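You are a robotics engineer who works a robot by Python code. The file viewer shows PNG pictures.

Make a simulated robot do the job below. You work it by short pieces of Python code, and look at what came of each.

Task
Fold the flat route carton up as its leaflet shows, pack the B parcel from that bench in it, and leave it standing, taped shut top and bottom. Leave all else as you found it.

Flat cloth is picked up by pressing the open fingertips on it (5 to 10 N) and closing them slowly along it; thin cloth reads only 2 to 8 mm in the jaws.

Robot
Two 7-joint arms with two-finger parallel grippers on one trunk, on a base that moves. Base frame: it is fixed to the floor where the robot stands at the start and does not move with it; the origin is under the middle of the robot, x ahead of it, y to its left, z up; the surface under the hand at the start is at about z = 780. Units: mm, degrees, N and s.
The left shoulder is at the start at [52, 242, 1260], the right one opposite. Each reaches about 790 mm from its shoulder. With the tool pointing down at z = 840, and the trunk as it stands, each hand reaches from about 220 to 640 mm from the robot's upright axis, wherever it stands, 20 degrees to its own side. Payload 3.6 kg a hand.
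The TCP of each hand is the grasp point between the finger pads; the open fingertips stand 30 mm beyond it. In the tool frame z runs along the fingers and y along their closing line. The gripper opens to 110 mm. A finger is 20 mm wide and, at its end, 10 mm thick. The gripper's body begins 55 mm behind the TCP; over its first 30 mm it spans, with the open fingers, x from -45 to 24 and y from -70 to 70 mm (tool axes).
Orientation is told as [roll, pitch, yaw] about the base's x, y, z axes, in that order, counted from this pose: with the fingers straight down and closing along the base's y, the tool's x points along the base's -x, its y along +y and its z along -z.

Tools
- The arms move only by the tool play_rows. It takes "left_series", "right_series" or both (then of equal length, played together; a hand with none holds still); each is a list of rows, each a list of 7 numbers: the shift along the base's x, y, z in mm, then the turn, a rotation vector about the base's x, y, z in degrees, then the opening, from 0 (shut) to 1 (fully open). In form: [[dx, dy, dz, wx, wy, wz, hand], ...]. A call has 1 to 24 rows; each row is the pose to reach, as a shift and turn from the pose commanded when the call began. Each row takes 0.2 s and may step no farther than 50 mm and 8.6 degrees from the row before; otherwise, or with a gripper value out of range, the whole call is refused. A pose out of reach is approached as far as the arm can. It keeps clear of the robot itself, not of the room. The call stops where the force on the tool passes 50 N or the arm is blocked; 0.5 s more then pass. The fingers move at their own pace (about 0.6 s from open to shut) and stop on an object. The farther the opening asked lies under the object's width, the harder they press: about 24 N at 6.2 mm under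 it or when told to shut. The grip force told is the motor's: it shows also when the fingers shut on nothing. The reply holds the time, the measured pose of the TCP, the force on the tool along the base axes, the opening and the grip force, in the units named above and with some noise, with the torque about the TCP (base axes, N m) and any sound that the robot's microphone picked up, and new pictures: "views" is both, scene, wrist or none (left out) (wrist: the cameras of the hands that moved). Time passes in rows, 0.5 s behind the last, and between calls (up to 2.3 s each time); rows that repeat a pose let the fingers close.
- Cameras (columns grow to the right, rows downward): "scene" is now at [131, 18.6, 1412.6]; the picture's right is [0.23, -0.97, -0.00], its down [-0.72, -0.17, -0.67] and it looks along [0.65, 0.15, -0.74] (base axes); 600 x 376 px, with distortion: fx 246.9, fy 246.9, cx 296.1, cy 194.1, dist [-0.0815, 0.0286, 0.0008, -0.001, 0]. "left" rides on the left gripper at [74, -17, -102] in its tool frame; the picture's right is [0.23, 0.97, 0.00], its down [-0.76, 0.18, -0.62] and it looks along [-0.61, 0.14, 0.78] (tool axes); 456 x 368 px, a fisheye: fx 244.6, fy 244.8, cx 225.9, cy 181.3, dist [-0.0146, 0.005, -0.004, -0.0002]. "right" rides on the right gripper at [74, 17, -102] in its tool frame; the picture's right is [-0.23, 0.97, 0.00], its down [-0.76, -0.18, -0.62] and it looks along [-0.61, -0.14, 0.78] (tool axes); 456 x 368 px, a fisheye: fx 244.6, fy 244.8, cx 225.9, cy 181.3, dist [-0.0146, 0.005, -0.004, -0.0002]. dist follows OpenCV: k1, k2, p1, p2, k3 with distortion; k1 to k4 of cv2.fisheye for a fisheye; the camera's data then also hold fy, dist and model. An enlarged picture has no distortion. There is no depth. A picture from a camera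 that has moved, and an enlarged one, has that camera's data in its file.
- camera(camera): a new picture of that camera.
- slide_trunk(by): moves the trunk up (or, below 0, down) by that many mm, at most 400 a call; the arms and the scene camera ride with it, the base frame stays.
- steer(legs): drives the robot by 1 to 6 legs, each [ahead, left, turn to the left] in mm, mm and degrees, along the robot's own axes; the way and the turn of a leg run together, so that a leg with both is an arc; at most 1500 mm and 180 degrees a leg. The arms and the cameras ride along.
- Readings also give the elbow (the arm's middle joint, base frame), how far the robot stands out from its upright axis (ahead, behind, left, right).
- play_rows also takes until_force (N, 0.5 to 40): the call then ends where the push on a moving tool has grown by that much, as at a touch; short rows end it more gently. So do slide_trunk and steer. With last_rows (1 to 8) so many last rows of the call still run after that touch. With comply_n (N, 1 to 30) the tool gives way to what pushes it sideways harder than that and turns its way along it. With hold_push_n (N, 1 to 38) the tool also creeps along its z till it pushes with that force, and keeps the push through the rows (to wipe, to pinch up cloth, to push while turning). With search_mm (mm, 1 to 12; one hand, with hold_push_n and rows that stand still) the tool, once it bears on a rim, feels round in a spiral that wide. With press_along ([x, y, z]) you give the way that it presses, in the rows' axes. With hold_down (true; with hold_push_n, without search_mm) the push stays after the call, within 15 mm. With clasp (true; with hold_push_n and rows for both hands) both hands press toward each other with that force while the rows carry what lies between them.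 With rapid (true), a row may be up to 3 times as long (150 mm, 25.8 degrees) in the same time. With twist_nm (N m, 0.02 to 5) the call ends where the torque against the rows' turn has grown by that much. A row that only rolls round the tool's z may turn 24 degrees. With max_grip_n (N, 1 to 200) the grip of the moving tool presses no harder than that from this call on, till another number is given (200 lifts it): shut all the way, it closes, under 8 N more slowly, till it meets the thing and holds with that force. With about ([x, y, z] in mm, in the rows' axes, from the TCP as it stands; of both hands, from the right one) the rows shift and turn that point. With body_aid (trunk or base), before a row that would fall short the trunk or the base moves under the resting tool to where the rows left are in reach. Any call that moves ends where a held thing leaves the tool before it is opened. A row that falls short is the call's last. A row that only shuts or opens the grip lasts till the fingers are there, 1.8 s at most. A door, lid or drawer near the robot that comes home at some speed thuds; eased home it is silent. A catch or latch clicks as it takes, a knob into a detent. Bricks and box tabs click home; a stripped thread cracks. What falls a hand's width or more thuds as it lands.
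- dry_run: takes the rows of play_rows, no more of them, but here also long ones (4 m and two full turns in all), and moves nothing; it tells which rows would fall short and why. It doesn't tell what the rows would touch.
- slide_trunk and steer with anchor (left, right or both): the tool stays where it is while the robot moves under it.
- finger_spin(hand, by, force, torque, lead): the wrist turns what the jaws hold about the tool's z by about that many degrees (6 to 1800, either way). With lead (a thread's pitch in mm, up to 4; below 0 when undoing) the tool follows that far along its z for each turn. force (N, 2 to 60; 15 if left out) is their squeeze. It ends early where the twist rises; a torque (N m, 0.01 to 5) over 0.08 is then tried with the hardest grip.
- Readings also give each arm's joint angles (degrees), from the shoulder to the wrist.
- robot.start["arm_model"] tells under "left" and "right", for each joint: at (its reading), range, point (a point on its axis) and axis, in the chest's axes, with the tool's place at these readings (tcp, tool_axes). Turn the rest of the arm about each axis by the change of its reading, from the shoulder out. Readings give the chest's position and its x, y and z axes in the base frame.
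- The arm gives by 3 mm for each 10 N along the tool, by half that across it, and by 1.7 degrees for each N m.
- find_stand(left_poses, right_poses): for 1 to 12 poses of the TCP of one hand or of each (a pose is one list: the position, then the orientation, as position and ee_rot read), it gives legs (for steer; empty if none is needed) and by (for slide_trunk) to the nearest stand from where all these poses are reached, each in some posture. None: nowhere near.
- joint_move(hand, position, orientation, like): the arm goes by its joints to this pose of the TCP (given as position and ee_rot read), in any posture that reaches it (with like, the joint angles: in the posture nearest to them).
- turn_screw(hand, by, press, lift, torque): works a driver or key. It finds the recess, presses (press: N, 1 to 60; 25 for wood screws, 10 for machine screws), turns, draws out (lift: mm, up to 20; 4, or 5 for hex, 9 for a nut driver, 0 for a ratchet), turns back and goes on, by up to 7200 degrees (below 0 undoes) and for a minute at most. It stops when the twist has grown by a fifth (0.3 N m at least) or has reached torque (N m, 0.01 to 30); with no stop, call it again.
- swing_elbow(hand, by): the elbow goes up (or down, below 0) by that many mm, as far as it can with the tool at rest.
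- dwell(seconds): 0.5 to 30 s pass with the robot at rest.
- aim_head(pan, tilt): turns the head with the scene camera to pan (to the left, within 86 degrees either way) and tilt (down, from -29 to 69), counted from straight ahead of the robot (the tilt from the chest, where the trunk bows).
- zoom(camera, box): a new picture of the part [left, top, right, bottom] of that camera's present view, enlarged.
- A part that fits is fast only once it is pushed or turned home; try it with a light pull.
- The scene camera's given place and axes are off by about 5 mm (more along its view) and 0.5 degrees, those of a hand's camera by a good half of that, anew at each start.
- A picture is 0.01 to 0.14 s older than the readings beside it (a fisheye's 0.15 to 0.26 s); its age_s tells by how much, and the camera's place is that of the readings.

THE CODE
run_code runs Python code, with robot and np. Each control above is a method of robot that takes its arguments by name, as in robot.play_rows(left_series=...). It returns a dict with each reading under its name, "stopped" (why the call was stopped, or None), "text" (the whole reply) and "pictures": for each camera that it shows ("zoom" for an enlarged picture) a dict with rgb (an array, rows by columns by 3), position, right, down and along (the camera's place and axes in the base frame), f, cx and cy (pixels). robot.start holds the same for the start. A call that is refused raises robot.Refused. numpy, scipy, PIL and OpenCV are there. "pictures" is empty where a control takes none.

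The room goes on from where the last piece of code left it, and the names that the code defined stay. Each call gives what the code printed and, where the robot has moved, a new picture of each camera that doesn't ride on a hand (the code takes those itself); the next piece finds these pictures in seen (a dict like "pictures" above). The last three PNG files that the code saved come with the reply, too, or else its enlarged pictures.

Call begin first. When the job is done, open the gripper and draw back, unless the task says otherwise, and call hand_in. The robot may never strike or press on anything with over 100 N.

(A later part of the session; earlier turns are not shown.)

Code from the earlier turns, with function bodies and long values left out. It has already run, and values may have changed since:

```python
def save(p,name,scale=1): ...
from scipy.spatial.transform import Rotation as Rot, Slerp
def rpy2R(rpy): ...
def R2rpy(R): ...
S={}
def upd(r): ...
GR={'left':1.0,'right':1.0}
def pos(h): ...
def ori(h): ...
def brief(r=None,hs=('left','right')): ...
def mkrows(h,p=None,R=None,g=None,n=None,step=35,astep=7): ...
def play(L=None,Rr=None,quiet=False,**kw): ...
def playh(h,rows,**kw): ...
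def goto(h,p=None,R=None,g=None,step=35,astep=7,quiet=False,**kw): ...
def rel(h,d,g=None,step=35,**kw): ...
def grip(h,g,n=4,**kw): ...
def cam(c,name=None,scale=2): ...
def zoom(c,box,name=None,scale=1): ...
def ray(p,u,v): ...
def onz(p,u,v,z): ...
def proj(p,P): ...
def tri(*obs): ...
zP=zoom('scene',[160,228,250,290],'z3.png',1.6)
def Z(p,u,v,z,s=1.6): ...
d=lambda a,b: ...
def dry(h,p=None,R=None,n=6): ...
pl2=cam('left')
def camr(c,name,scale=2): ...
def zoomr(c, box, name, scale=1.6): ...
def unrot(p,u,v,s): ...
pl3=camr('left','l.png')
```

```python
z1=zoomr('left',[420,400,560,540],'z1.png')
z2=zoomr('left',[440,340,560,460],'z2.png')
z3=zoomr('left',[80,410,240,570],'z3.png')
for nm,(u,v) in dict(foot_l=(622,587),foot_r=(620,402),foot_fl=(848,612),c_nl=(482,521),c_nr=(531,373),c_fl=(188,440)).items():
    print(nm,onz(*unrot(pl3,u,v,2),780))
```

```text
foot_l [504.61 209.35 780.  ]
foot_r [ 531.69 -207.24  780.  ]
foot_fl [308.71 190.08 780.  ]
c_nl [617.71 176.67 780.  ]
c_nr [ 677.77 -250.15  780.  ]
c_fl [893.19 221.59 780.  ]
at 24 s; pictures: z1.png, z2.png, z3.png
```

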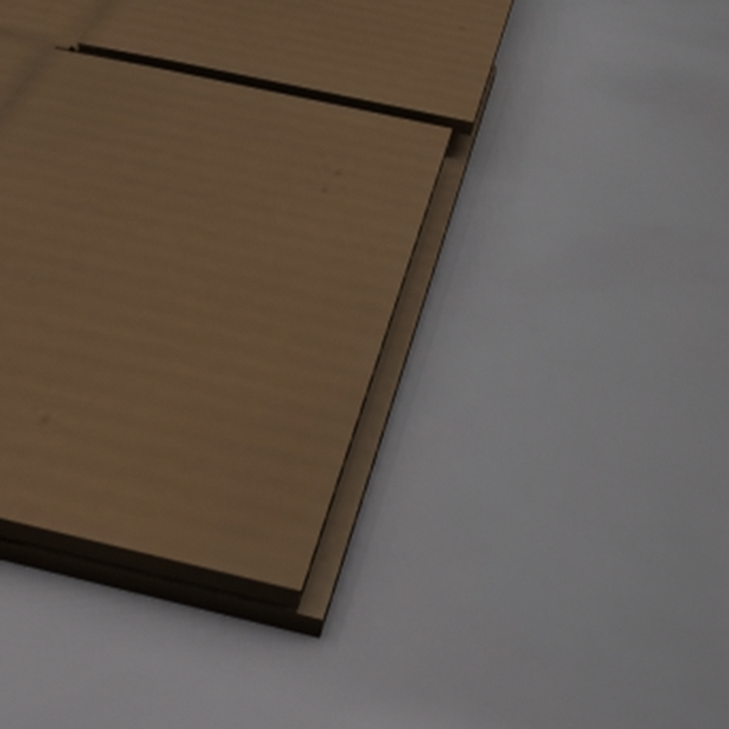

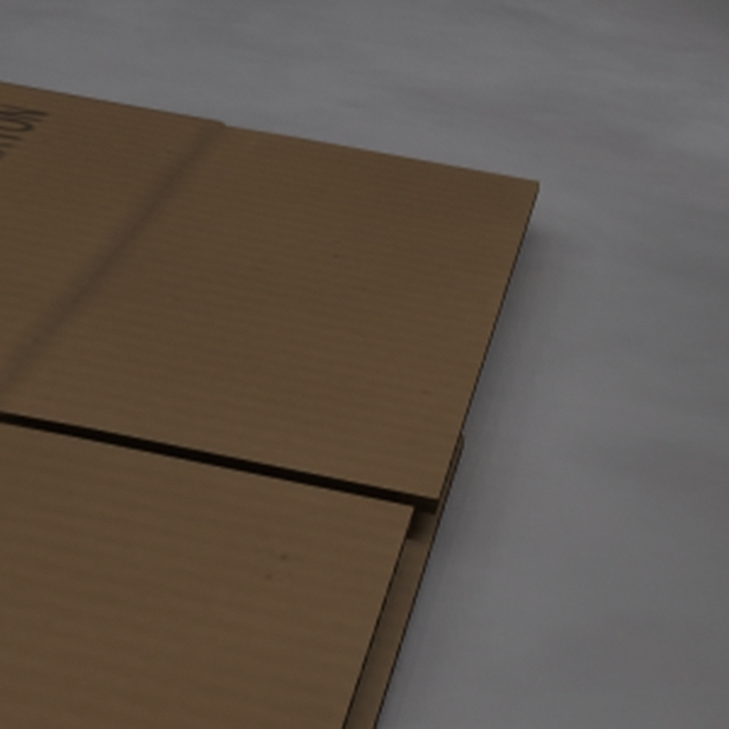

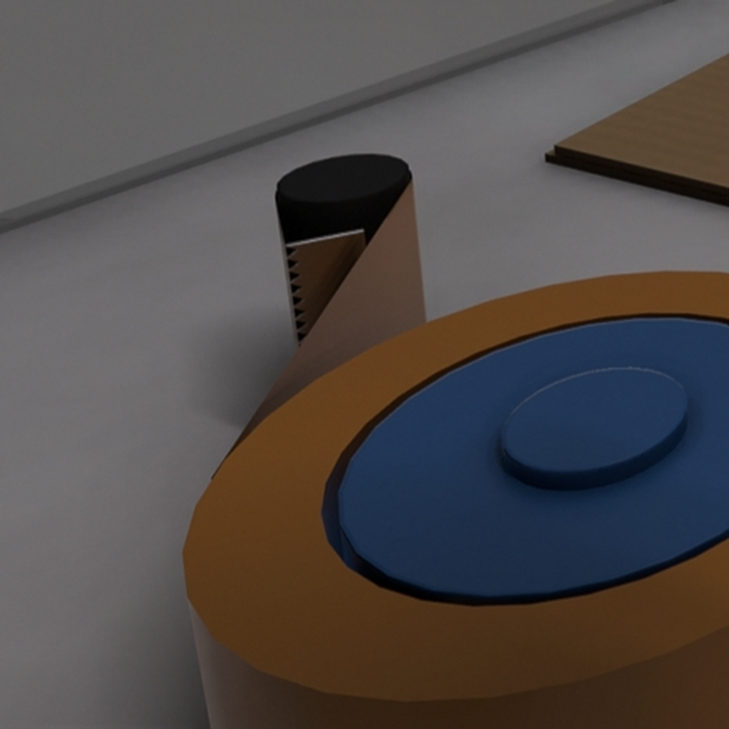

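```python
dry('left',[480,470,950],[0,-20,-130],n=10)
r=goto('left',[480,470,950],[0,-20,-130])
print(S['left_joint angles'],S['left_elbow'])
pl4=camr('left','l.png')
```

```text
every row is in reach
left p [485.1, 469.4, 949.9] rpy [0.0, -20.1, -130.1] F [-0.4, 0.2, 0.1] T [-0.06, 0.0, 0.01] w 109.8 gf 0.1
[63.1, 47.4, -58.3, 43.7, 123.3, -117.9, -98.6] [252.0, 454.0, 1185.0]
at 26 s; pictures: scene, l.png
```

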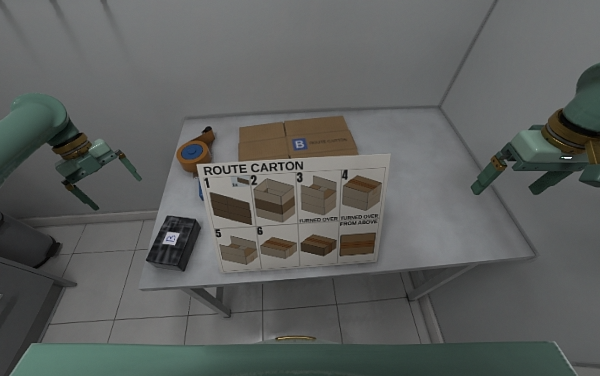

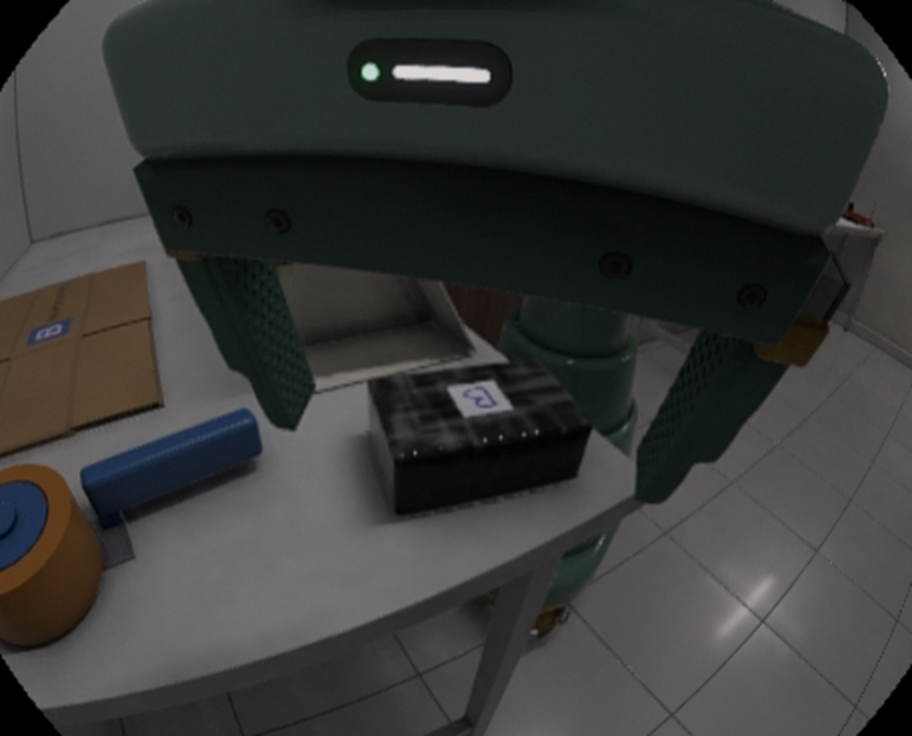

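```python
for u,v in [(636,350),(503,330),(636,410),(630,320),(520,305),(615,540),(590,590)]:
    o,d=ray(*unrot(pl4,u,v,2)); t=-(o[:2]@d[:2])/(d[:2]@d[:2]); q=o+t*d; print(q,np.linalg.norm(q[:2]))
print('leg foot',onz(*unrot(pl4,478,735,2),0), 'leg top',onz(*unrot(pl4,535,570,2),740))
print('parcel h',tri(unrot(pl4,394,462,2),(zP,398/1.6,105/1.6)),onz(*unrot(pl4,396,514,2),780))
AM=robot.start['arm_model']
def rotm(a,th):
    x,y,z=a;c=np.cos(th);s=np.sin(th);C_=1-c
    return np.array([[c+x*x*C_,x*y*C_-z*s,x*z*C_+y*s],[y*x*C_+z*s,c+y*y*C_,y*z*C_-x*s],[z*x*C_-y*s,z*y*C_+x*s,c+z*z*C_]])
for h in AM:
    m=AM[h]; m['ax']=np.array(m['axis'])/np.linalg.norm(m['axis'],axis=1)[:,None]; m['pt']=np.array(m['point']); m['q0']=np.array(m['at']); m['rg']=np.array(m['range'])
    U,_,Vt=np.linalg.svd(np.array(m['tool_axes']).T); m['Rt']=U@Vt
def chest(): return np.array(S['chest position'],float),np.array(S['chest axes'],float).T
def fk(h,q,ch=None):
    m=AM[h]; t,R=chest() if ch is None else ch
    t=t.copy();R=R.copy(); P=[];A=[]
    for i in range(7):
        P.append(R@m['pt'][i]+t);A.append(R@m['ax'][i])
        Ri=rotm(m['ax'][i],np.radians(q[i]-m['q0'][i]))
        t=t+R@(m['pt'][i]-Ri@m['pt'][i]);R=R@Ri
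    return R@np.array(m['tcp'])+t,R@m['Rt'],np.array(P),np.array(A)
for h in AM:
    p_,R_,P_,A_=fk(h,S[h+'_joint angles']); print(h,p_,pos(h),R2rpy(R_),S[h+'_ee_rot'],P_[3],S[h+'_elbow'],P_[5])
```

```text
[-76.94 103.88 661.35] 129.27074103084303
[ 86.18 -62.64 641.74] 106.54111069509828
[-90.33 133.18 551.47] 160.91950528137167
[-65.61  83.18 709.66] 105.94643913931583
[ 66.15 -51.15 692.35] 83.61384100595242
[-108.53  189.94  237.33] 218.76231908268457
[-108.36  189.22   38.63] 218.05433809800354
leg foot [299.19 367.94   0.  ] leg top [377.91 419.92 740.  ]
parcel h (array([461.79, 368.37, 831.48]), [0.3, 0.3]) [458.49 363.72 780.  ]
left [483.47 470.2  951.11] [485.1 469.4 949.9] [  -0.09  -20.12 -130.08] [0.0, -20.1, -130.1] [ 249.49  454.4  1185.89] [252.0, 454.0, 1185.0] [ 525.79  520.03 1129.46]
right [ 383.62 -404.45 1090.34] [ 383.4 -404.2 1089.9] [-0.05  0.08 -0.01] [0.0, 0.2, 0.1] [ 135.45 -536.14 1348.77] [135.2, -535.2, 1349.4] [ 383.95 -404.36 1280.36]
at 26 s; pictures: none, as the robot has not moved
```

```python
def ik(h,p,R,q,ch=None,elb=None,it=60,lim=True,center=0.0):
    m=AM[h]; q=np.array(q,float).copy(); lo,hi=m['rg'][:,0]+1,m['rg'][:,1]-1
    for k in range(it):
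        p_,R_,P,A=fk(h,q,ch)
        e=np.r_[(np.array(p)-p_)/200,Rot.from_matrix(R@R_.T).as_rotvec()]
        J=np.r_[np.cross(A,p_-P).T/200,A.T]
        Ji=J.T@np.linalg.inv(J@J.T+1e-3*np.eye(6))
        dq=Ji@e
        if center:
            mid=(lo+hi)/2; g=-((q-mid)/((hi-lo)/2))**5*center
            dq+=(np.eye(7)-Ji@J)@g*(k<it-6)
        n=np.abs(dq).max()
        if n>0.4: dq*=0.4/n
        q+=np.degrees(dq)
        if lim: q=np.clip(q,lo,hi)
        if not center and np.linalg.norm(e)<1e-3: break
    p_,R_,P,A=fk(h,q,ch)
    return q,np.linalg.norm(np.array(p)-p_),np.degrees(Rot.from_matrix(R@R_.T).magnitude()),P
def margin(h,q):
    rg=AM[h]['rg']; return np.minimum(q-rg[:,0],rg[:,1]-q).min()
rng=np.random.default_rng(0)
def postures(h,p,R,ch=None,n=25,show=True):
    out=[]
    for i in range(n):
        q=np.array([rng.uniform(20,110),rng.uniform(10,70),rng.uniform(-110,-10),rng.uniform(30,110),rng.uniform(-150,150),rng.uniform(-150,150),rng.uniform(-160,160)])
        q,ep,ea,P=ik(h,p,R,q,ch,center=0.3,it=50)
        if ep<2 and ea<1 and not any(np.abs(q-o[0]).max()<25 for o in out): out.append((q,margin(h,q),P[3]))
    out.sort(key=lambda o:-o[1])
    if show:
        for q,mg,e in out[:6]: print(np.round(q),'mg',round(mg),'elb',np.round(e))
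    return out
def frame(z,y=None,x=None):
    z=np.array(z,float);z/=np.linalg.norm(z)
    if y is not None:
        y=np.array(y,float);y-=z*(y@z);y/=np.linalg.norm(y);x=np.cross(y,z)
    else:
        x=np.array(x,float);x-=z*(x@z);x/=np.linalg.norm(x);y=np.cross(z,x)
    return np.stack([x,y,z],1)
def Rz(a): return rotm((0,0,1),np.radians(a))
def Ry(a): return rotm((0,1,0),np.radians(a))
def Rx(a): return rotm((1,0,0),np.radians(a))
TL=np.array([466.2,211.2,1044.9]);TR=np.array([497,-209.5,1044.4]);BM=np.array([331,-11,783])
e_top=(TL-TR)/np.linalg.norm(TL-TR); TM=(TL+TR)/2
dB=BM-TM; dB-=e_top*(dB@e_top); print(np.linalg.norm(dB)); dB/=np.linalg.norm(dB); print(dB)
for s in (1,-1):
    print(s,R2rpy(frame(dB,x=s*e_top))); o=postures('right',TM+dB*10,frame(dB,x=s*e_top))
```

```text
302.12617043832023
[-0.5  -0.04 -0.87]
1 [-30.     0.07 -85.81]
[  90.   -9. -108.   35. -103.  125.  -95.] mg 14 elb [ 347. -166. 1260.]
[  76.  -10.  -64.   35.  140. -153. -164.] mg 8 elb [ 337. -163. 1210.]
-1 [30.   -0.07 94.19]
[  81.   -8.  -80.   35.  147. -141.    6.] mg 15 elb [ 343. -168. 1227.]
[  90.   -9. -108.   35. -104.  125.   85.] mg 14 elb [ 347. -166. 1260.]
at 26 s; pictures: none, as the robot has not moved
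```

```python
r=goto('left',[430,400,1090],[0,0,-60])
r=upd(robot.steer(legs=[[100,0,4.2]])); brief(r); print(S['robot x, y, heading'],S['stands out'],S['chest position'])
for s in (1,-1):
    print(s,R2rpy(frame(dB,x=s*e_top))); o=postures('right',TM+dB*10,frame(dB,x=s*e_top))
print(S['right_joint angles'])
```

```text
left p [428.3, 400.2, 1089.3] rpy [0.1, 0.1, -59.8] F [0.0, 0.0, -0.1] T [-0.02, 0.0, 0.03] w 109.8 gf 0.1
left p [497.8, 433.8, 1090.2] rpy [0.0, 0.1, -56.0] F [-0.4, -0.2, 0.4] T [0.01, 0.02, 0.02] w 109.8 gf 0.1
right p [511.9, -370.9, 1089.6] rpy [-0.1, 0.3, 4.2] F [0.1, 0.6, 0.0] T [0.0, -0.01, -0.02] w 110.1 gf 0.0
[103.2, 5.6, 4.1] [494.0, 302.0, 597.0, 609.0] [123.8, 5.4, 1292.4]
1 [-30.     0.07 -85.81]
[  92.   13. -104.   84.  -95.  104.  -56.] mg 36 elb [ 473. -255. 1274.]
[  74.   13.  -78.   84.  147. -132. -149.] mg 17 elb [ 456. -258. 1189.]
[ 106.    7. -125.   84.  163.  -87.  171.] mg 1 elb [ 470. -225. 1341.]
-1 [30.   -0.07 94.19]
[  90.   14. -101.   84.  -98.  107.  123.] mg 37 elb [ 472. -257. 1264.]
[  83.   14.  -91.   84.  147. -117.   19.] mg 17 elb [ 467. -261. 1232.]
[139.4, 73.4, -145.0, 114.0, -110.0, 90.2, -172.8]
at 31 s; pictures: scene
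```

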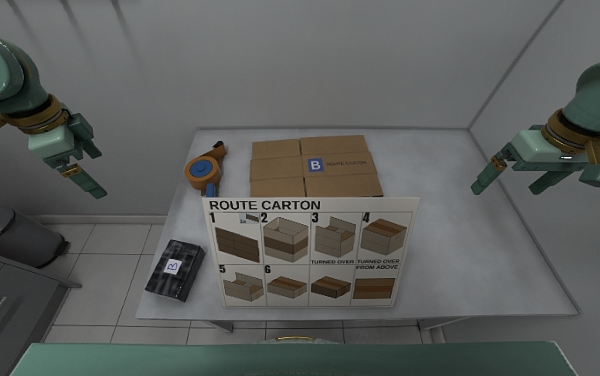

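```python
Rg=frame(dB,x=e_top)
r=goto('right',[520,-300,1150],[0,0,-50],quiet=True); brief(r,['right'])
r=goto('right',TM-dB*70,Rg,g=0.45)
print(S['right_joint angles'],S['right_elbow'],TM-dB*70)
pr=camr('right','r.png')
print(proj(pr,[TM,TL,TR]))
```

```text
right p [521.0, -300.3, 1149.2] rpy [0.1, -0.2, -49.9] F [0.1, -0.3, -0.5] T [0.0, 0.0, 0.01] w 110.1 gf 0.1
right p [516.0, 1.8, 1106.6] rpy [-30.1, -0.1, -86.0] F [-0.2, -0.3, -0.2] T [0.01, 0.0, -0.03] w 48.9 gf 0.1
[101.8, 10.4, -105.7, 75.6, -89.6, 113.3, -66.3] [473.6, -241.9, 1320.8] [ 516.51    3.33 1105.27]
[[ 226.87  114.68]
 [ 156.6  -124.49]
 [ 262.97  263.47]]
at 35 s; pictures: scene, r.png
```

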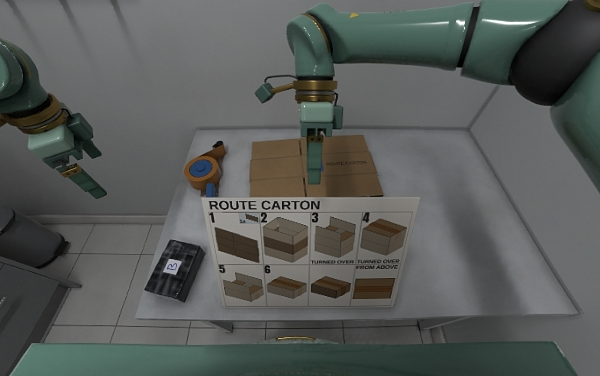

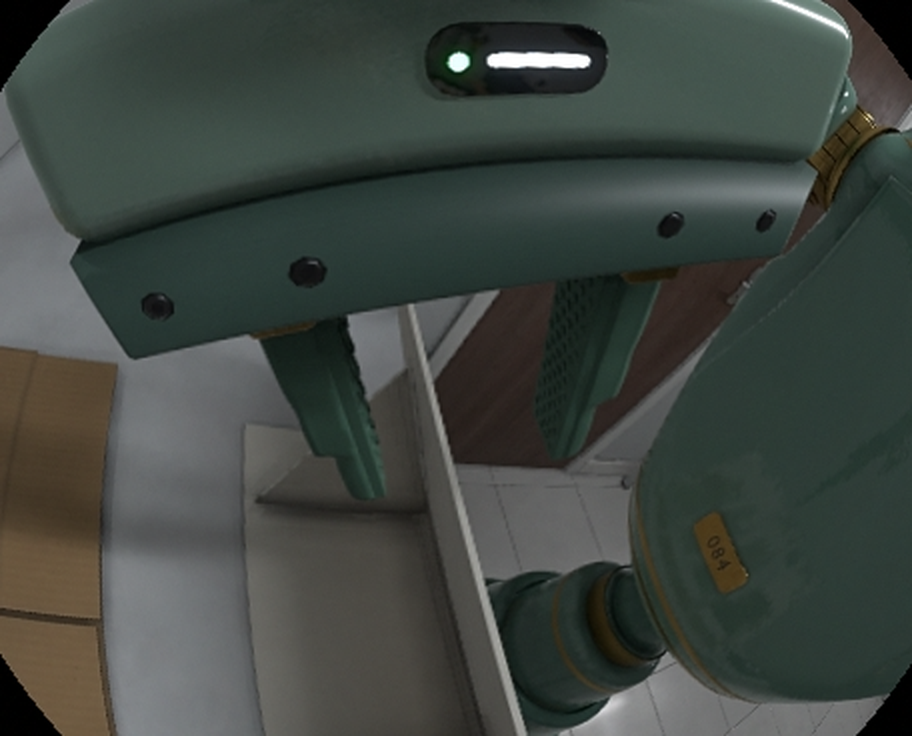

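```python
r=goto('right',TM+dB*20,Rg,until_force=5)
r=grip('right',0.2,3)
r=grip('right',0.0,4)
STAND0=(pos('right').copy(),ori('right').copy())
r=rel('right',[0,0,8],step=2,until_force=8)
```

```text
right p [470.9, -0.1, 1026.8] rpy [-30.1, -0.2, -86.0] F [0.0, 0.4, -0.6] T [0.01, 0.01, 0.0] w 48.9 gf 0.1
right p [470.2, -0.8, 1028.3] rpy [-30.0, 0.2, -85.9] F [-0.9, 1.1, 0.5] T [0.01, -0.02, 0.02] w 22.1 gf 0.1
right p [470.3, 0.5, 1026.9] rpy [-30.0, 0.1, -85.9] F [0.6, -0.6, -0.7] T [-0.17, -0.1, 0.04] w 3.0 gf 23.8
right p [471.9, 0.1, 1034.9] rpy [-29.8, 0.2, -85.9] F [-0.4, 0.1, -2.4] T [-0.02, -0.17, -0.01] w 2.9 gf 24.3
at 43 s; pictures: scene
```

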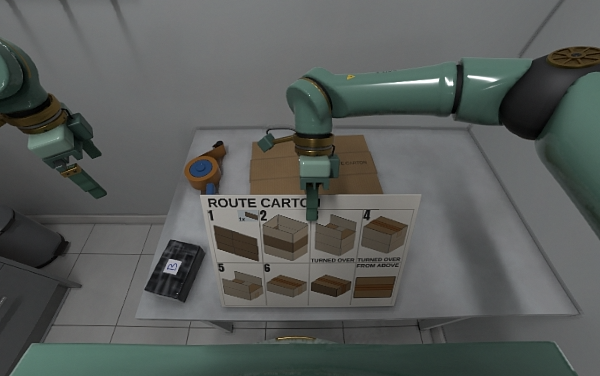

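```python
TH=4.2; RT=Rz(TH); OT=np.array([103.,6.,0.])
def W(X,Y,z): return OT+RT@np.array([X,Y,z],float)
def T(p): return RT.T@(np.array(p,float)-OT)
print('stand grip T',T(STAND0[0]))
for nm,p in dict(fl=[268,407,780],fr=[354,-697,780],bl=[975,474,780],br=[1051,-645,780]).items(): print(nm,T(p))
def track(h,poses,q=None,ch=None,n=6,center=0.15,show=True):
    q=np.array(S[h+'_joint angles'] if q is None else q,float)
    p0,Ra,_,_=fk(h,q,ch); worst=99; 
    for p1,Rb in poses:
        w=Rot.from_matrix(Rb@Ra.T).as_rotvec(); err=0
        for i in range(1,n+1):
            q,ep,ea,P=ik(h,p0+(np.array(p1)-p0)*i/n,Rot.from_rotvec(w*i/n).as_matrix()@Ra,q,ch,center=center,it=14)
            worst=min(worst,margin(h,q)); err=max(err,ep+ea)
        if show: print(np.round(q),'mg',round(margin(h,q)),'err',round(err,1),'elbT',np.round(T(P[3])),'wrT',np.round(T(P[5])))
        p0,Ra=np.array(p1),Rb
    return q
Rs=STAND0[1]; zs=STAND0[0][2]
print('+90'); q=track('right',[(W(450,-300,zs+30),Rs),(W(500,-420,zs+30),Rz(45)@Rs),(W(600,-530,zs),Rz(90)@Rs)])
print('0'); q=track('right',[(W(450,-300,zs+30),Rs),(W(480,-480,zs),Rs)])
print('-180'); q=track('right',[(W(450,-300,zs+30),Rz(-60)@Rs),(W(480,-380,zs+30),Rz(-120)@Rs),(W(650,-480,zs),Rz(-180)@Rs)])
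```

```text
stand grip T [ 365.91  -32.39 1026.9 ]
fl [193.93 387.84 780.  ]
fr [ 198.84 -719.49  780.  ]
bl [903.93 402.88 780.  ]
br [ 897.78 -718.68  780.  ]
+90
[ 100.   40. -115.   75. -105.  120. -100.] mg 32 err 0.0 elbT [ 298. -425. 1308.] wrT [ 545. -301. 1221.]
[ 105.   37. -127.   64. -119.  116. -153.] mg 19 err 0.0 elbT [ 303. -415. 1322.] wrT [ 568. -353. 1222.]
[  93.   28. -135.   26. -103.   82. -171.] mg 1 err 30.3 elbT [ 328. -372. 1267.] wrT [ 600. -435. 1192.]
0
[ 100.   40. -115.   75. -105.  120. -100.] mg 32 err 0.0 elbT [ 298. -425. 1308.] wrT [ 545. -301. 1221.]
[  92.   38. -120.   34. -113.  127. -143.] mg 27 err 0.0 elbT [ 303. -416. 1268.] wrT [ 575. -481. 1191.]
-180
[ 88.  57. -94.  86. -93. 100. -37.] mg 53 err 0.0 elbT [ 233. -492. 1268.] wrT [ 497. -383. 1221.]
[ 76.  73. -80.  94. -94.  71.  24.] mg 50 err 0.0 elbT [ 154. -535. 1259.] wrT [ 432. -462. 1221.]
[  81.   47.  -84.   48. -110.   59.   75.] mg 46 err 0.0 elbT [ 271. -453. 1239.] wrT [ 555. -480. 1191.]
at 43 s; pictures: none, as the robot has not moved
```

```python
r=rel('right',[0,0,35],step=12)
r=goto('right',W(440,-200,zs+45),Rs,step=25,quiet=True); brief(r,['right'])
r=goto('right',W(470,-350,zs+45),Rz(-45)@Rs,step=25,astep=5); print(S['right_elbow'],S['stands out'])
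```

```text
right p [471.3, 0.4, 1070.8] rpy [-29.8, 0.2, -85.9] F [0.1, -0.6, -2.8] T [0.01, -0.14, -0.02] w 2.7 gf 24.2
right p [556.4, -161.8, 1070.7] rpy [-30.1, 0.2, -85.8] F [0.2, 1.6, -2.7] T [0.0, -0.17, -0.01] w 2.7 gf 23.8
right p [597.5, -308.1, 1074.7] rpy [-29.9, -0.1, -131.0] F [0.5, 0.6, -1.6] T [-0.09, -0.13, 0.01] w 2.7 gf 23.6
[396.7, -441.0, 1304.1] [603.0, 302.0, 597.0, 536.0]
at 48 s; pictures: scene
```

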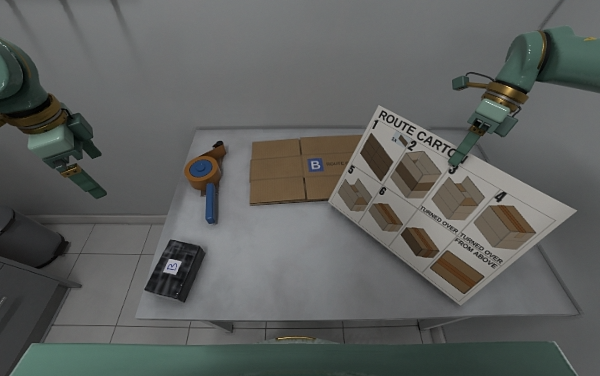

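```python
r=goto('right',W(490,-370,zs+45),Rz(-110)@Rs,step=25,astep=6); print(T(S['right_elbow']),S['stands out'])
r=goto('right',W(570,-420,zs+45),Rz(-180)@Rs,step=25,astep=6); print(T(S['right_elbow']),S['stands out'],S['right_joint angles'])
pS=cam('scene')
```

```text
right p [620.2, -327.8, 1070.3] rpy [-30.1, -0.2, 164.6] F [0.1, -0.1, -2.8] T [-0.14, 0.03, 0.0] w 2.7 gf 24.0
[ 179.62 -523.86 1285.9 ] [566.0, 302.0, 597.0, 585.0]
right p [699.5, -369.6, 1069.2] rpy [-29.9, 0.2, 94.0] F [0.0, -1.0, -2.7] T [-0.02, 0.16, 0.02] w 2.7 gf 24.3
[ 207.51 -511.27 1294.3 ] [597.0, 302.0, 597.0, 577.0] [100.7, 63.6, -108.4, 89.7, -119.4, 60.0, 106.6]
at 54 s; pictures: scene
```

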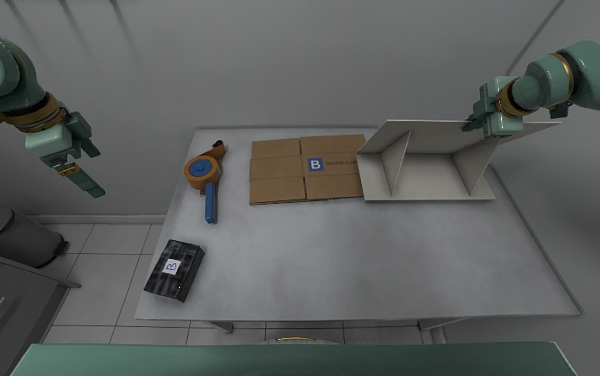

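```python
def TR_(rpy): return RT@rpy2R(rpy)   # orientation given in the table frame
def tip(h): return pos(h)+ori(h)[:,2]*30
q=track('left',[(W(420,150,950),TR_([0,0,0])),(W(420,150,815),TR_([0,0,0]))])
r=goto('left',W(420,150,950),TR_([0,0,0]),g=0.8,quiet=True)
r=goto('left',W(420,150,835),TR_([0,0,0]))
r=rel('left',[0,0,-35],step=2,until_force=4); print('tip',T(tip('left')))
r=rel('left',[0,0,40])
```

```text
[ 72.  37. -89. 104. 100. -99.  99.] mg 40 err 0.0 elbT [ 290.  404. 1187.] wrT [ 420.  150. 1140.]
[ 53.  30. -83.  86.  80. -88.  84.] mg 53 err 0.0 elbT [ 258.  370. 1101.] wrT [ 420.  150. 1005.]
left p [508.3, 187.0, 835.5] rpy [-0.4, -0.1, 4.2] F [0.1, -0.5, 0.1] T [0.0, 0.03, 0.02] w 88.0 gf 0.0
STOPPED: stopped in row 16 (left hand): the force on the tool changed by as much as was asked; the commanded pose now lies on the row's line, as far along as the tool got
left p [508.3, 185.2, 810.9] rpy [-0.4, -0.1, 4.2] F [-0.7, 0.3, 0.0] T [-0.02, 0.03, -0.03] w 87.9 gf 0.1
tip [417.39 148.83 780.9 ]
left p [509.1, 184.9, 850.0] rpy [-0.5, -0.2, 4.3] F [0.0, -0.9, -0.5] T [-0.03, 0.01, -0.01] w 88.0 gf 0.1
at 63 s; pictures: scene
```

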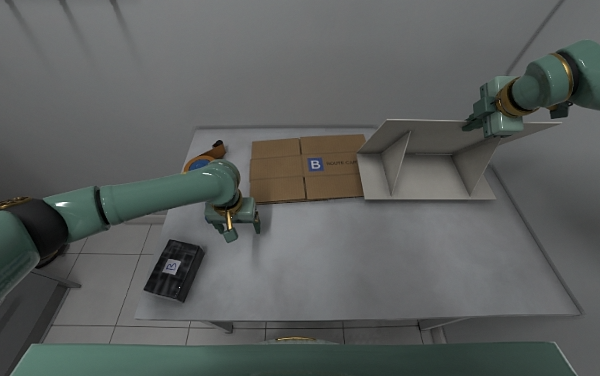

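```python
q=track('left',[(W(480,0,870),TR_([0,-50,-15]))])
r=goto('left',W(480,0,870),TR_([0,-50,-15]),g=1.0)
pl=camr('left','l.png')
```

```text
[ 42.  17. -80.  90.  12. -72.  92.] mg 40 err 0.0 elbT [ 233.  302. 1046.] wrT [339.  38. 992.]
left p [581.1, 40.0, 872.8] rpy [0.2, -49.6, -10.9] F [0.7, -0.8, 0.4] T [0.01, 0.02, 0.01] w 110.1 gf 0.1
at 65 s; pictures: scene, l.png
```

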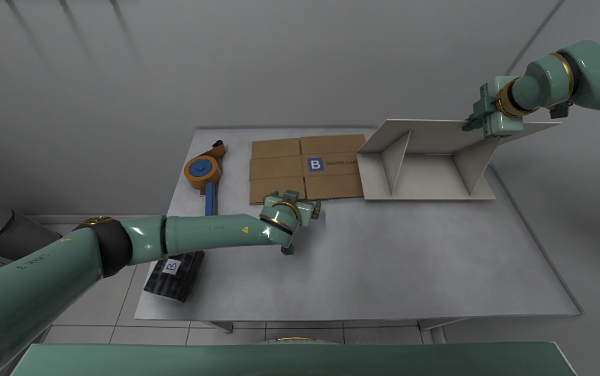

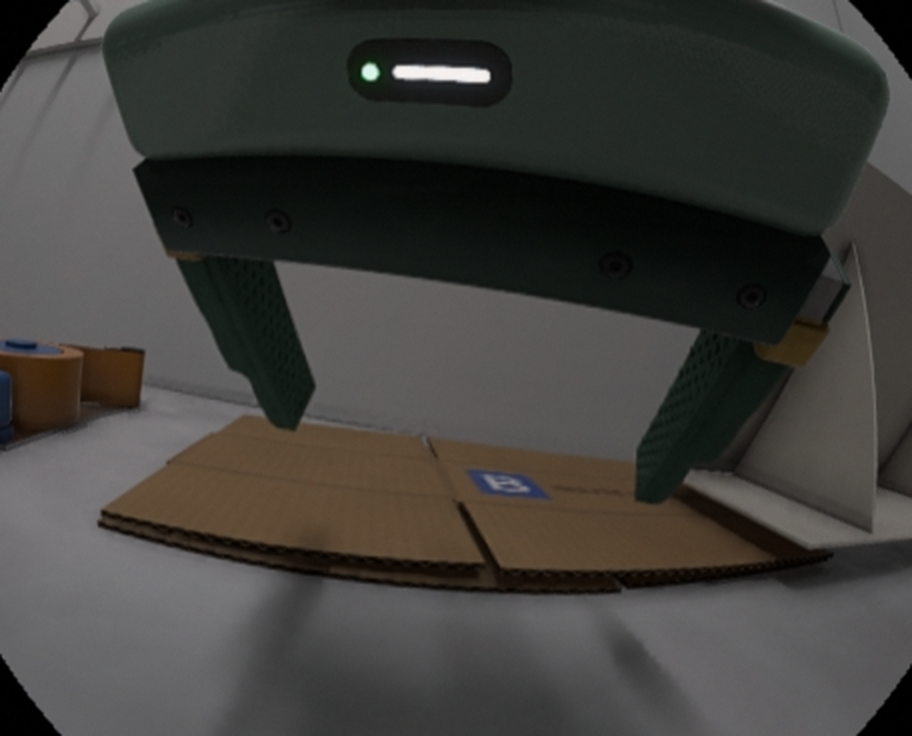

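```python
z1=zoomr('left',[440,490,660,650],'z1.png',2)
z2=zoomr('left',[680,490,860,620],'z2.png',2)
print(pl['position'],z1['f'],z1['rgb'].shape)
```

```text
[454.   46.4 882. ] 842.1 (456, 456, 3)
at 65 s; pictures: z1.png, z2.png
```

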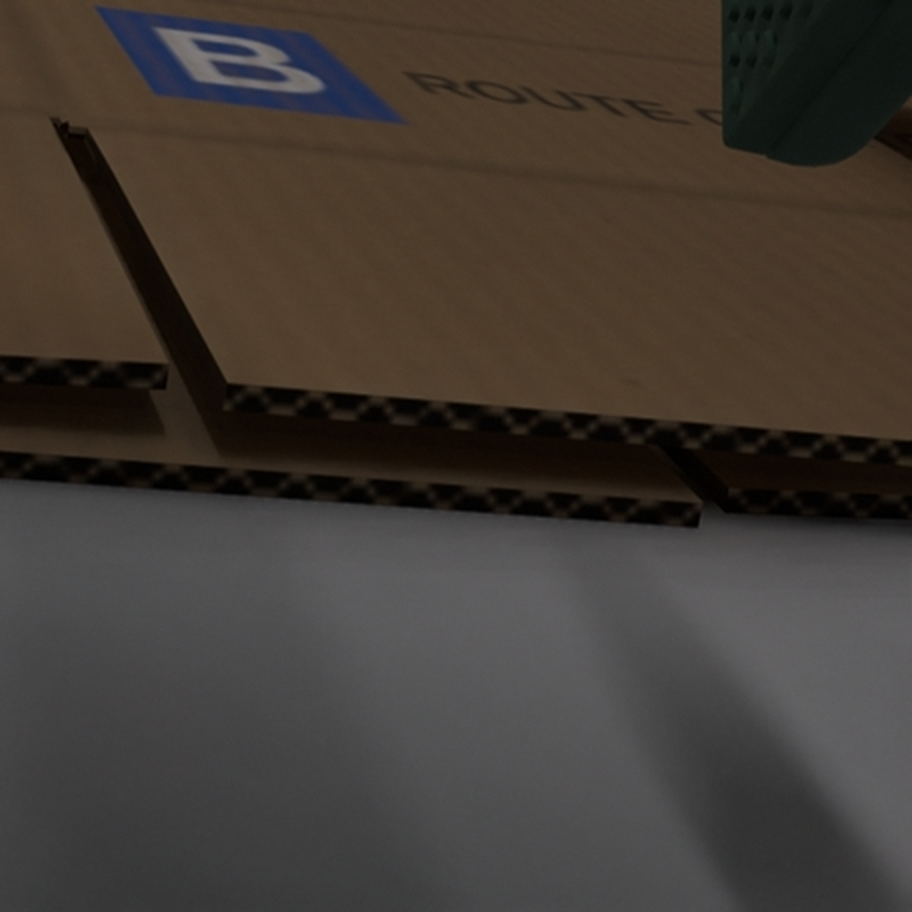

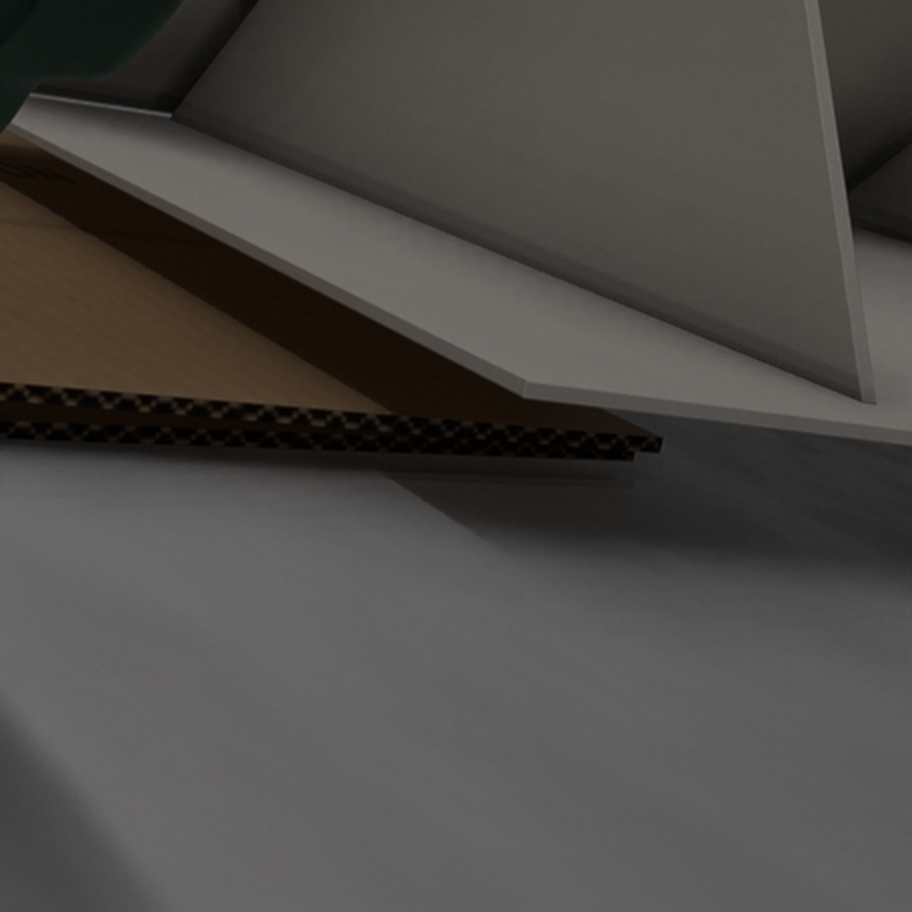

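```python
Rd=Rz(9)@Rx(-2.7)@rpy2R([0,-35,0])
tp=W(585,95,800)
q=track('left',[(tp-Rd[:,2]*30+[0,0,20],Rd),(tp-Rd[:,2]*30,Rd)])
r=goto('left',tp-Rd[:,2]*30+[0,0,25],Rd,g=0.65)
r=rel('left',[0,0,-36],step=2,until_force=4); print('tip',T(tip('left')))
pl=camr('left','l.png')
```

```text
[ 47.  15. -69.  70.  34. -71.  86.] mg 38 err 0.0 elbT [ 262.  294. 1070.] wrT [ 459.   93. 1000.]
[ 45.  12. -65.  65.  30. -67.  83.] mg 35 err 0.0 elbT [ 253.  281. 1059.] wrT [459.  93. 980.]
left p [662.8, 143.2, 845.7] rpy [-3.3, -35.1, 11.0] F [-0.7, 0.4, -0.7] T [0.02, -0.05, 0.0] w 71.7 gf 0.0
STOPPED: stopped in row 16 (left hand): the force on the tool changed by as much as was asked; the commanded pose now lies on the row's line, as far along as the tool got
left p [663.1, 143.3, 819.3] rpy [-3.3, -35.1, 11.0] F [-0.2, -0.2, 0.4] T [-0.01, -0.02, -0.01] w 71.7 gf 0.0
tip [585.96  96.23 794.8 ]
at 70 s; pictures: scene, l.png
```

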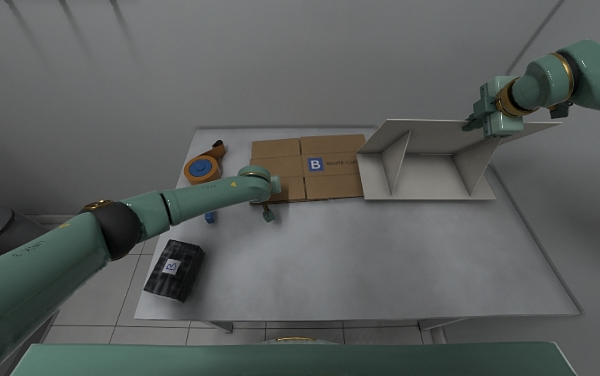

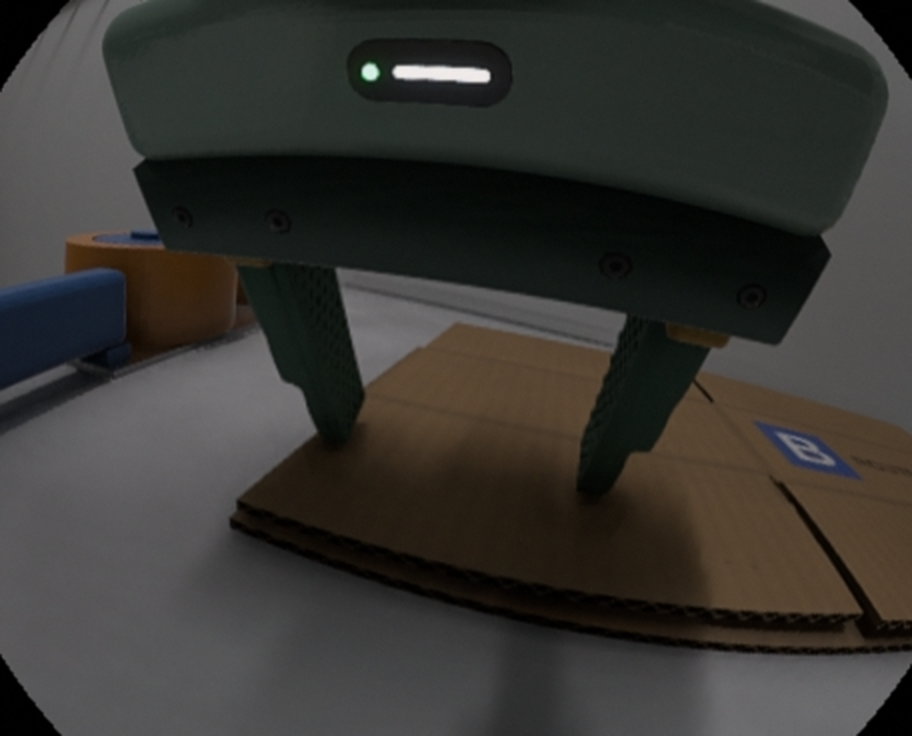

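```python
d=RT@np.array([-235,10,0.]); n=16
rows=[[0,0,0,0,0,0,0.65]]*3+[[*(d*(i+1)/n),0,0,-5*(i+1)/n,0.65] for i in range(n)]
r=play(L=rows,hold_push_n=5,press_along=[0,0,-1])
pl=camr('left','l.png')
```

```text
left p [428.6, 135.2, 819.9] rpy [-3.0, -35.4, 5.9] F [1.7, 0.4, 4.8] T [0.19, -0.04, -0.08] w 71.7 gf 0.1
at 74 s; pictures: scene, l.png
```

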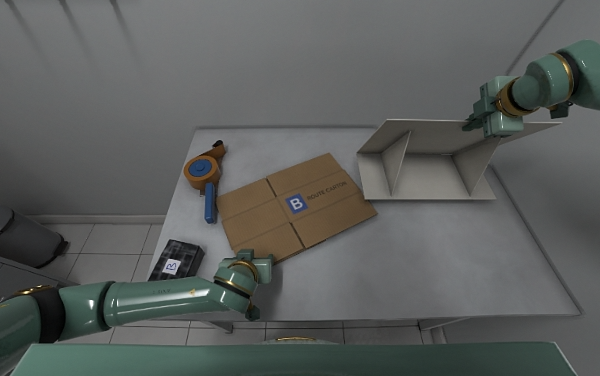

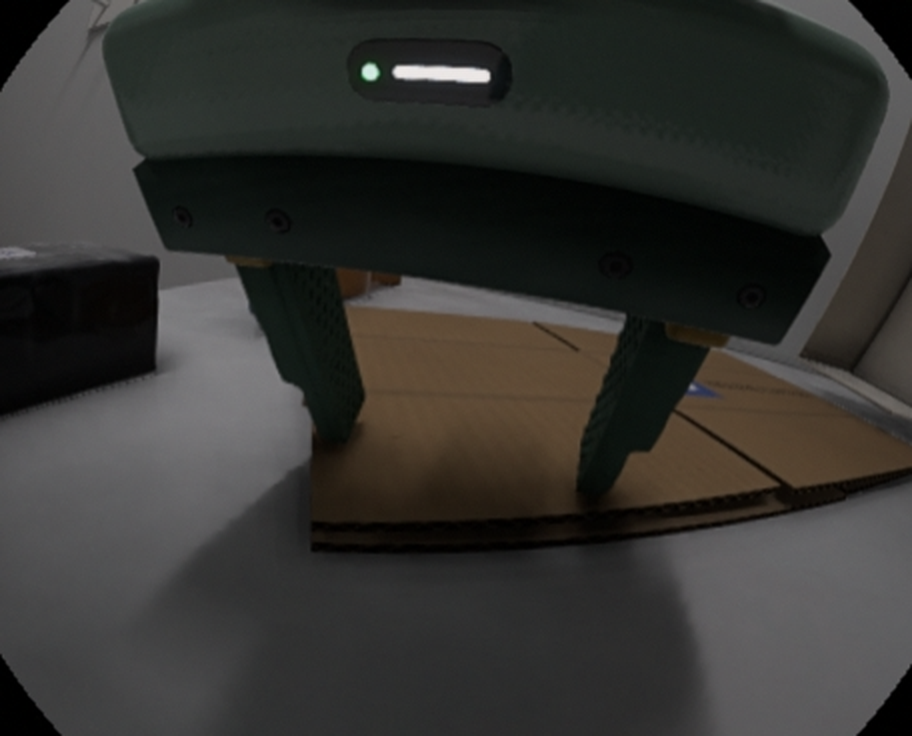

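```python
r=rel('left',[0,0,60])
r=goto('left',W(400,250,1000),TR_([0,-15,0]),quiet=True)
pS=cam('scene')
for nm,(u,v) in dict(fr=(331,153),nr=(378,214),fl=(217,196)).items(): print(nm,T(onz(pS,u,v,788)))
print('foot',T(onz(pS,365,201,823)),T(onz(pS,495,200,823)),T(onz(pS,356,154,823)))
dry('right',W(685,-490,zs+20),Rz(-180)@Rs)
dry('right',W(670,-490,zs),Rz(-180)@Rs)
```

```text
left p [426.4, 138.5, 878.2] rpy [-3.3, -35.0, 6.1] F [-0.3, 0.4, -0.5] T [0.04, 0.0, 0.02] w 71.7 gf 0.0
fr [ 742.51 -128.74  788.  ]
nr [ 488.46 -250.78  788.  ]
fl [555.13 248.34 788.  ]
foot [ 512.66 -206.6   823.  ] [ 515.36 -616.87  823.  ] [ 704.12 -207.11  823.  ]
every row is in reach
every row is in reach
at 77 s; pictures: scene
```

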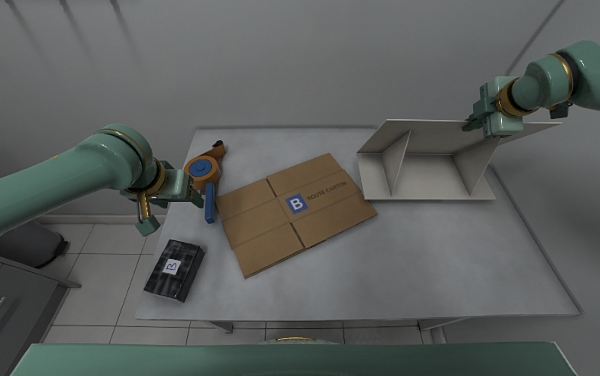

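```python
r=goto('right',W(685,-490,zs+15),Rz(-180)@Rs,step=20,until_force=6)
r=rel('right',[0,0,-22],step=2,until_force=4)
STAND1=(pos('right').copy(),ori('right').copy())
r=grip('right',0.4,4)
r=rel('right',-ori('right')[:,2]*85)
print(S['right_joint angles'],T(STAND1[0]))
```

```text
right p [819.7, -432.1, 1041.6] rpy [-30.1, 0.3, 94.1] F [0.9, -0.9, -2.3] T [-0.05, 0.17, 0.0] w 2.7 gf 24.2
right p [818.8, -430.9, 1041.3] rpy [-30.1, -0.3, 94.1] F [0.0, -0.7, -1.5] T [-0.11, 0.17, -0.01] w 2.7 gf 23.5
right p [818.9, -430.7, 1041.5] rpy [-30.4, -0.2, 94.0] F [0.8, 0.0, -0.1] T [0.03, 0.01, 0.02] w 43.8 gf 0.1
right p [775.9, -435.2, 1115.2] rpy [-30.3, -0.2, 94.1] F [0.7, -0.3, 1.2] T [0.02, 0.01, 0.01] w 43.8 gf 0.1
[105.7, 51.1, -115.8, 56.1, -91.4, 58.8, 76.9] [ 681.88 -488.15 1041.3 ]
at 87 s; pictures: scene
```

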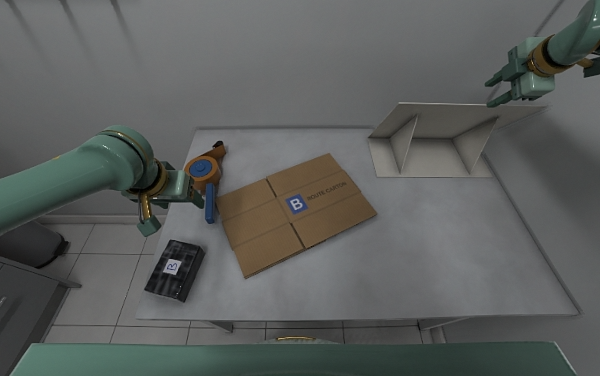

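```python
print([k for k in S.keys()])
STD=('t','trunk travel left (down, up)','robot x, y, heading','stands out','chest position','chest axes','head pan, tilt')
def brief(r=None,hs=('left','right')):
    if r is not None and r.get('stopped'): print('STOPPED:',r['stopped'][:110])
    for h in hs:
        print(h,'pT',np.round(T(pos(h)),1),'rpyT',np.round(R2rpy(RT.T@ori(h)),1),'FT',np.round(RT.T@np.array(S[h+'_force']),1),'Tq',np.round(RT.T@np.array(S[h+'_ft_torque']),2),'w',S[h+'_grip_width'],'gf',S[h+'_grip_force'])
    extra(r)
def extra(r):
    if r is None: return
    for l in r['text'].split('\n'):
        k=l.split(':')[0]
        if k in STD or k.startswith('left_') or k.startswith('right_') or not l.strip() or l.startswith('stopped in row'): continue
        print('  >',l[:260])
def play(L=None,Rr=None,quiet=False,**kw):
    a={}
    if L is not None: a['left_series']=[[float(x) for x in q] for q in L]
    if Rr is not None: a['right_series']=[[float(x) for x in q] for q in Rr]
    r=robot.play_rows(**a,**kw); upd(r)
    if L is not None: GR['left']=L[-1][6]
    if Rr is not None: GR['right']=Rr[-1][6]
    if not quiet or r.get('stopped'): brief(r,[h for h,x in(('left',L),('right',Rr)) if x is not None])
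    else: extra(r)
    return r
for k in S:
    if 'reach' in k or 'short' in k: print(k,S[k])
pS=cam('scene')
print('foot',T(onz(pS,376,177,780)),T(onz(pS,492,177,780)))
zz=zoom('scene',[350,90,560,200],'z1.png',1.4)
```

```text
['stopped', 't', 'left_position', 'left_ee_rot', 'left_force', 'left_ft_torque', 'left_grip_width', 'left_grip_force', 'left_joint angles', 'left_elbow', 'right_position', 'right_ee_rot', 'right_force', 'right_ft_torque', 'right_grip_width', 'right_grip_force', 'right_joint angles', 'right_elbow', 'trunk travel left (down, up)', 'robot x, y, heading', 'stands out', 'chest position', 'chest axes', 'head pan, tilt', 'arm_model', "right joints allow a turn about the tool's z of", 'right hand out of reach, approached as far as the arm can', 'left hand out of reach, approached as far as the arm can', "left joints allow a turn about the tool's z of", 'left_mean force', 'right_mean force', 'stopped in row 16 (left hand)']
right hand out of reach, approached as far as the arm can row 1 (row 1: the arm is stretched; short by 4.0 mm and 0.0 degrees)
left hand out of reach, approached as far as the arm can row 5 (row 5: the arm is stretched; short by 10.0 mm and 0.0 degrees)
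foot [ 639.7  -276.02  780.  ] [ 642.46 -699.1   780.  ]
at 87 s; pictures: z1.png
```

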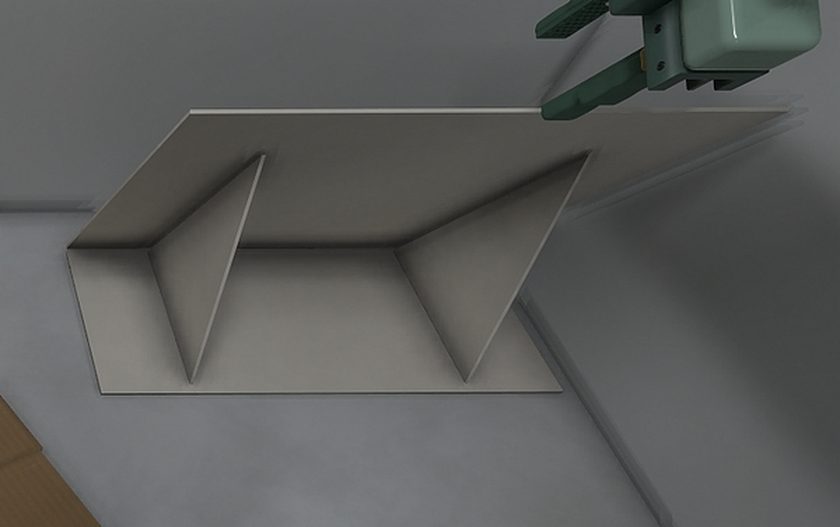

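```python
r=goto('right',W(520,-330,1100),TR_([0,0,90]),g=0.1)
r=upd(robot.slide_trunk(by=-90)); extra(r); print(T(S['chest position']))
cc=np.array([521,-1.]); a=np.radians(25.6); ey=np.array([-np.sin(a),np.cos(a)])
PL=cc+195*ey; PR=cc-150*ey
q=track('left',[(W(*PL,900),TR_([0,0,-60])),(W(*PL,820),TR_([0,0,-60])),(W(430,60,820),TR_([0,0,-85]))])
q=track('right',[(W(*PR,900),TR_([0,0,90])),(W(*PR,820),TR_([0,0,90])),(W(430,-285,820),TR_([0,0,65]))])
```

```text
right pT [ 521.6 -328.4 1099.8] rpyT [ 0.2 -0.2 89.9] FT [-0.5  0.4  0.5] Tq [-0.02  0.05  0.01] w 10.4 gf 0.1
  > right joints allow a turn about the tool's z of: [80.0, -260.0]
[  47.98   -0.72 1195.4 ]
[  75.   42.  -81.  111.  107. -109.   42.] mg 33 err 0.0 elbT [ 300.  430. 1101.] wrT [ 437.  175. 1090.]
[ 67.  40. -84. 104.  94. -98.  34.] mg 40 err 0.0 elbT [ 291.  419. 1064.] wrT [ 437.  175. 1010.]
[  69.   22.  -87.   96.   94. -103.   22.] mg 45 err 0.0 elbT [ 331.  329. 1049.] wrT [ 430.   60. 1010.]
[  93.   19. -103.   64. -114.   90.  109.] mg 42 err 0.0 elbT [ 370. -315. 1162.] wrT [ 586. -136. 1090.]
[  84.   14. -103.   54. -115.   82.  108.] mg 37 err 0.0 elbT [ 366. -293. 1114.] wrT [ 586. -136. 1010.]
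[  75.   56.  -95.  106. -134.   84.  144.] mg 28 err 0.0 elbT [ 249. -485. 1114.] wrT [ 430. -285. 1010.]
at 91 s; pictures: scene
```

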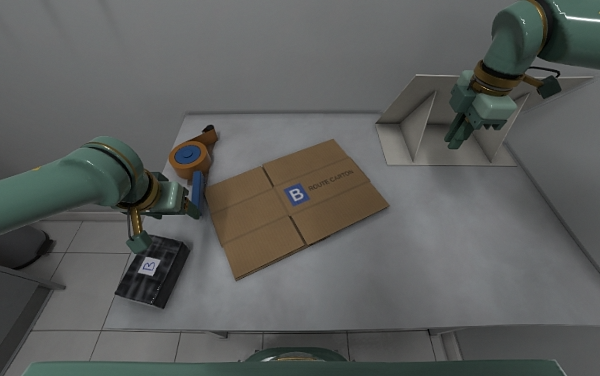

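```python
def goto2(pl=None,Rl=None,pr=None,Rr=None,gl=None,gr=None,step=35,astep=7,**kw):
    while True:
        n=max(len(mkrows('left',pl,Rl,step=step,astep=astep)),len(mkrows('right',pr,Rr,step=step,astep=astep)))
        a=mkrows('left',pl,Rl,gl,n=n);b=mkrows('right',pr,Rr,gr,n=n)
        r=play(a[:24],b[:24],**kw)
        if n<=24 or r.get('stopped'): return r
r=goto2(W(*PL,930),TR_([0,0,-60]),W(*PR,930),TR_([0,0,90]),gl=0.1,gr=0.1,quiet=True)
r=goto2(W(*PL,826),TR_([0,0,-60]),W(*PR,832),TR_([0,0,90]))
r=rel('left',[0,0,-16],step=2,until_force=3)
r=rel('right',[0,0,-20],step=2,until_force=2.5)
```

```text
> left joints allow a turn about the tool's z of: [240.0, -130.0]
  > right joints allow a turn about the tool's z of: [70.0, -280.0]
left pT [437.4 176.  826.9] rpyT [  0.   -0.2 -59.9] FT [-1.2 -0.1 -0.3] Tq [-0.01  0.01  0.01] w 11.6 gf 0.0
right pT [ 584.8 -137.4  832.3] rpyT [ 0.1  0.  90.1] FT [ 0.7 -0.5  0.9] Tq [ 0.03 -0.01  0.  ] w 10.4 gf 0.0
  > left joints allow a turn about the tool's z of: [200.0, -130.0]
  > right joints allow a turn about the tool's z of: [70.0, -280.0]
STOPPED: stopped in row 5 (left hand): the force on the tool changed by as much as was asked; the commanded pose now li
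left pT [436.  176.8 819.3] rpyT [  0.   -0.2 -59.8] FT [0.1 0.7 0.3] Tq [ 0.01 -0.01  0.  ] w 11.5 gf 0.0
  > left joints allow a turn about the tool's z of: [200.0, -130.0]
STOPPED: stopped in row 7 (right hand): the force on the tool changed by as much as was asked; the commanded pose now l
right pT [ 585.4 -137.8  823.2] rpyT [ 0.1  0.  90.1] FT [ 0.4 -0.1  0.1] Tq [-0.01  0.01  0.03] w 10.4 gf 0.0
  > right joints allow a turn about the tool's z of: [70.0, -280.0]
at 98 s; pictures: scene
```

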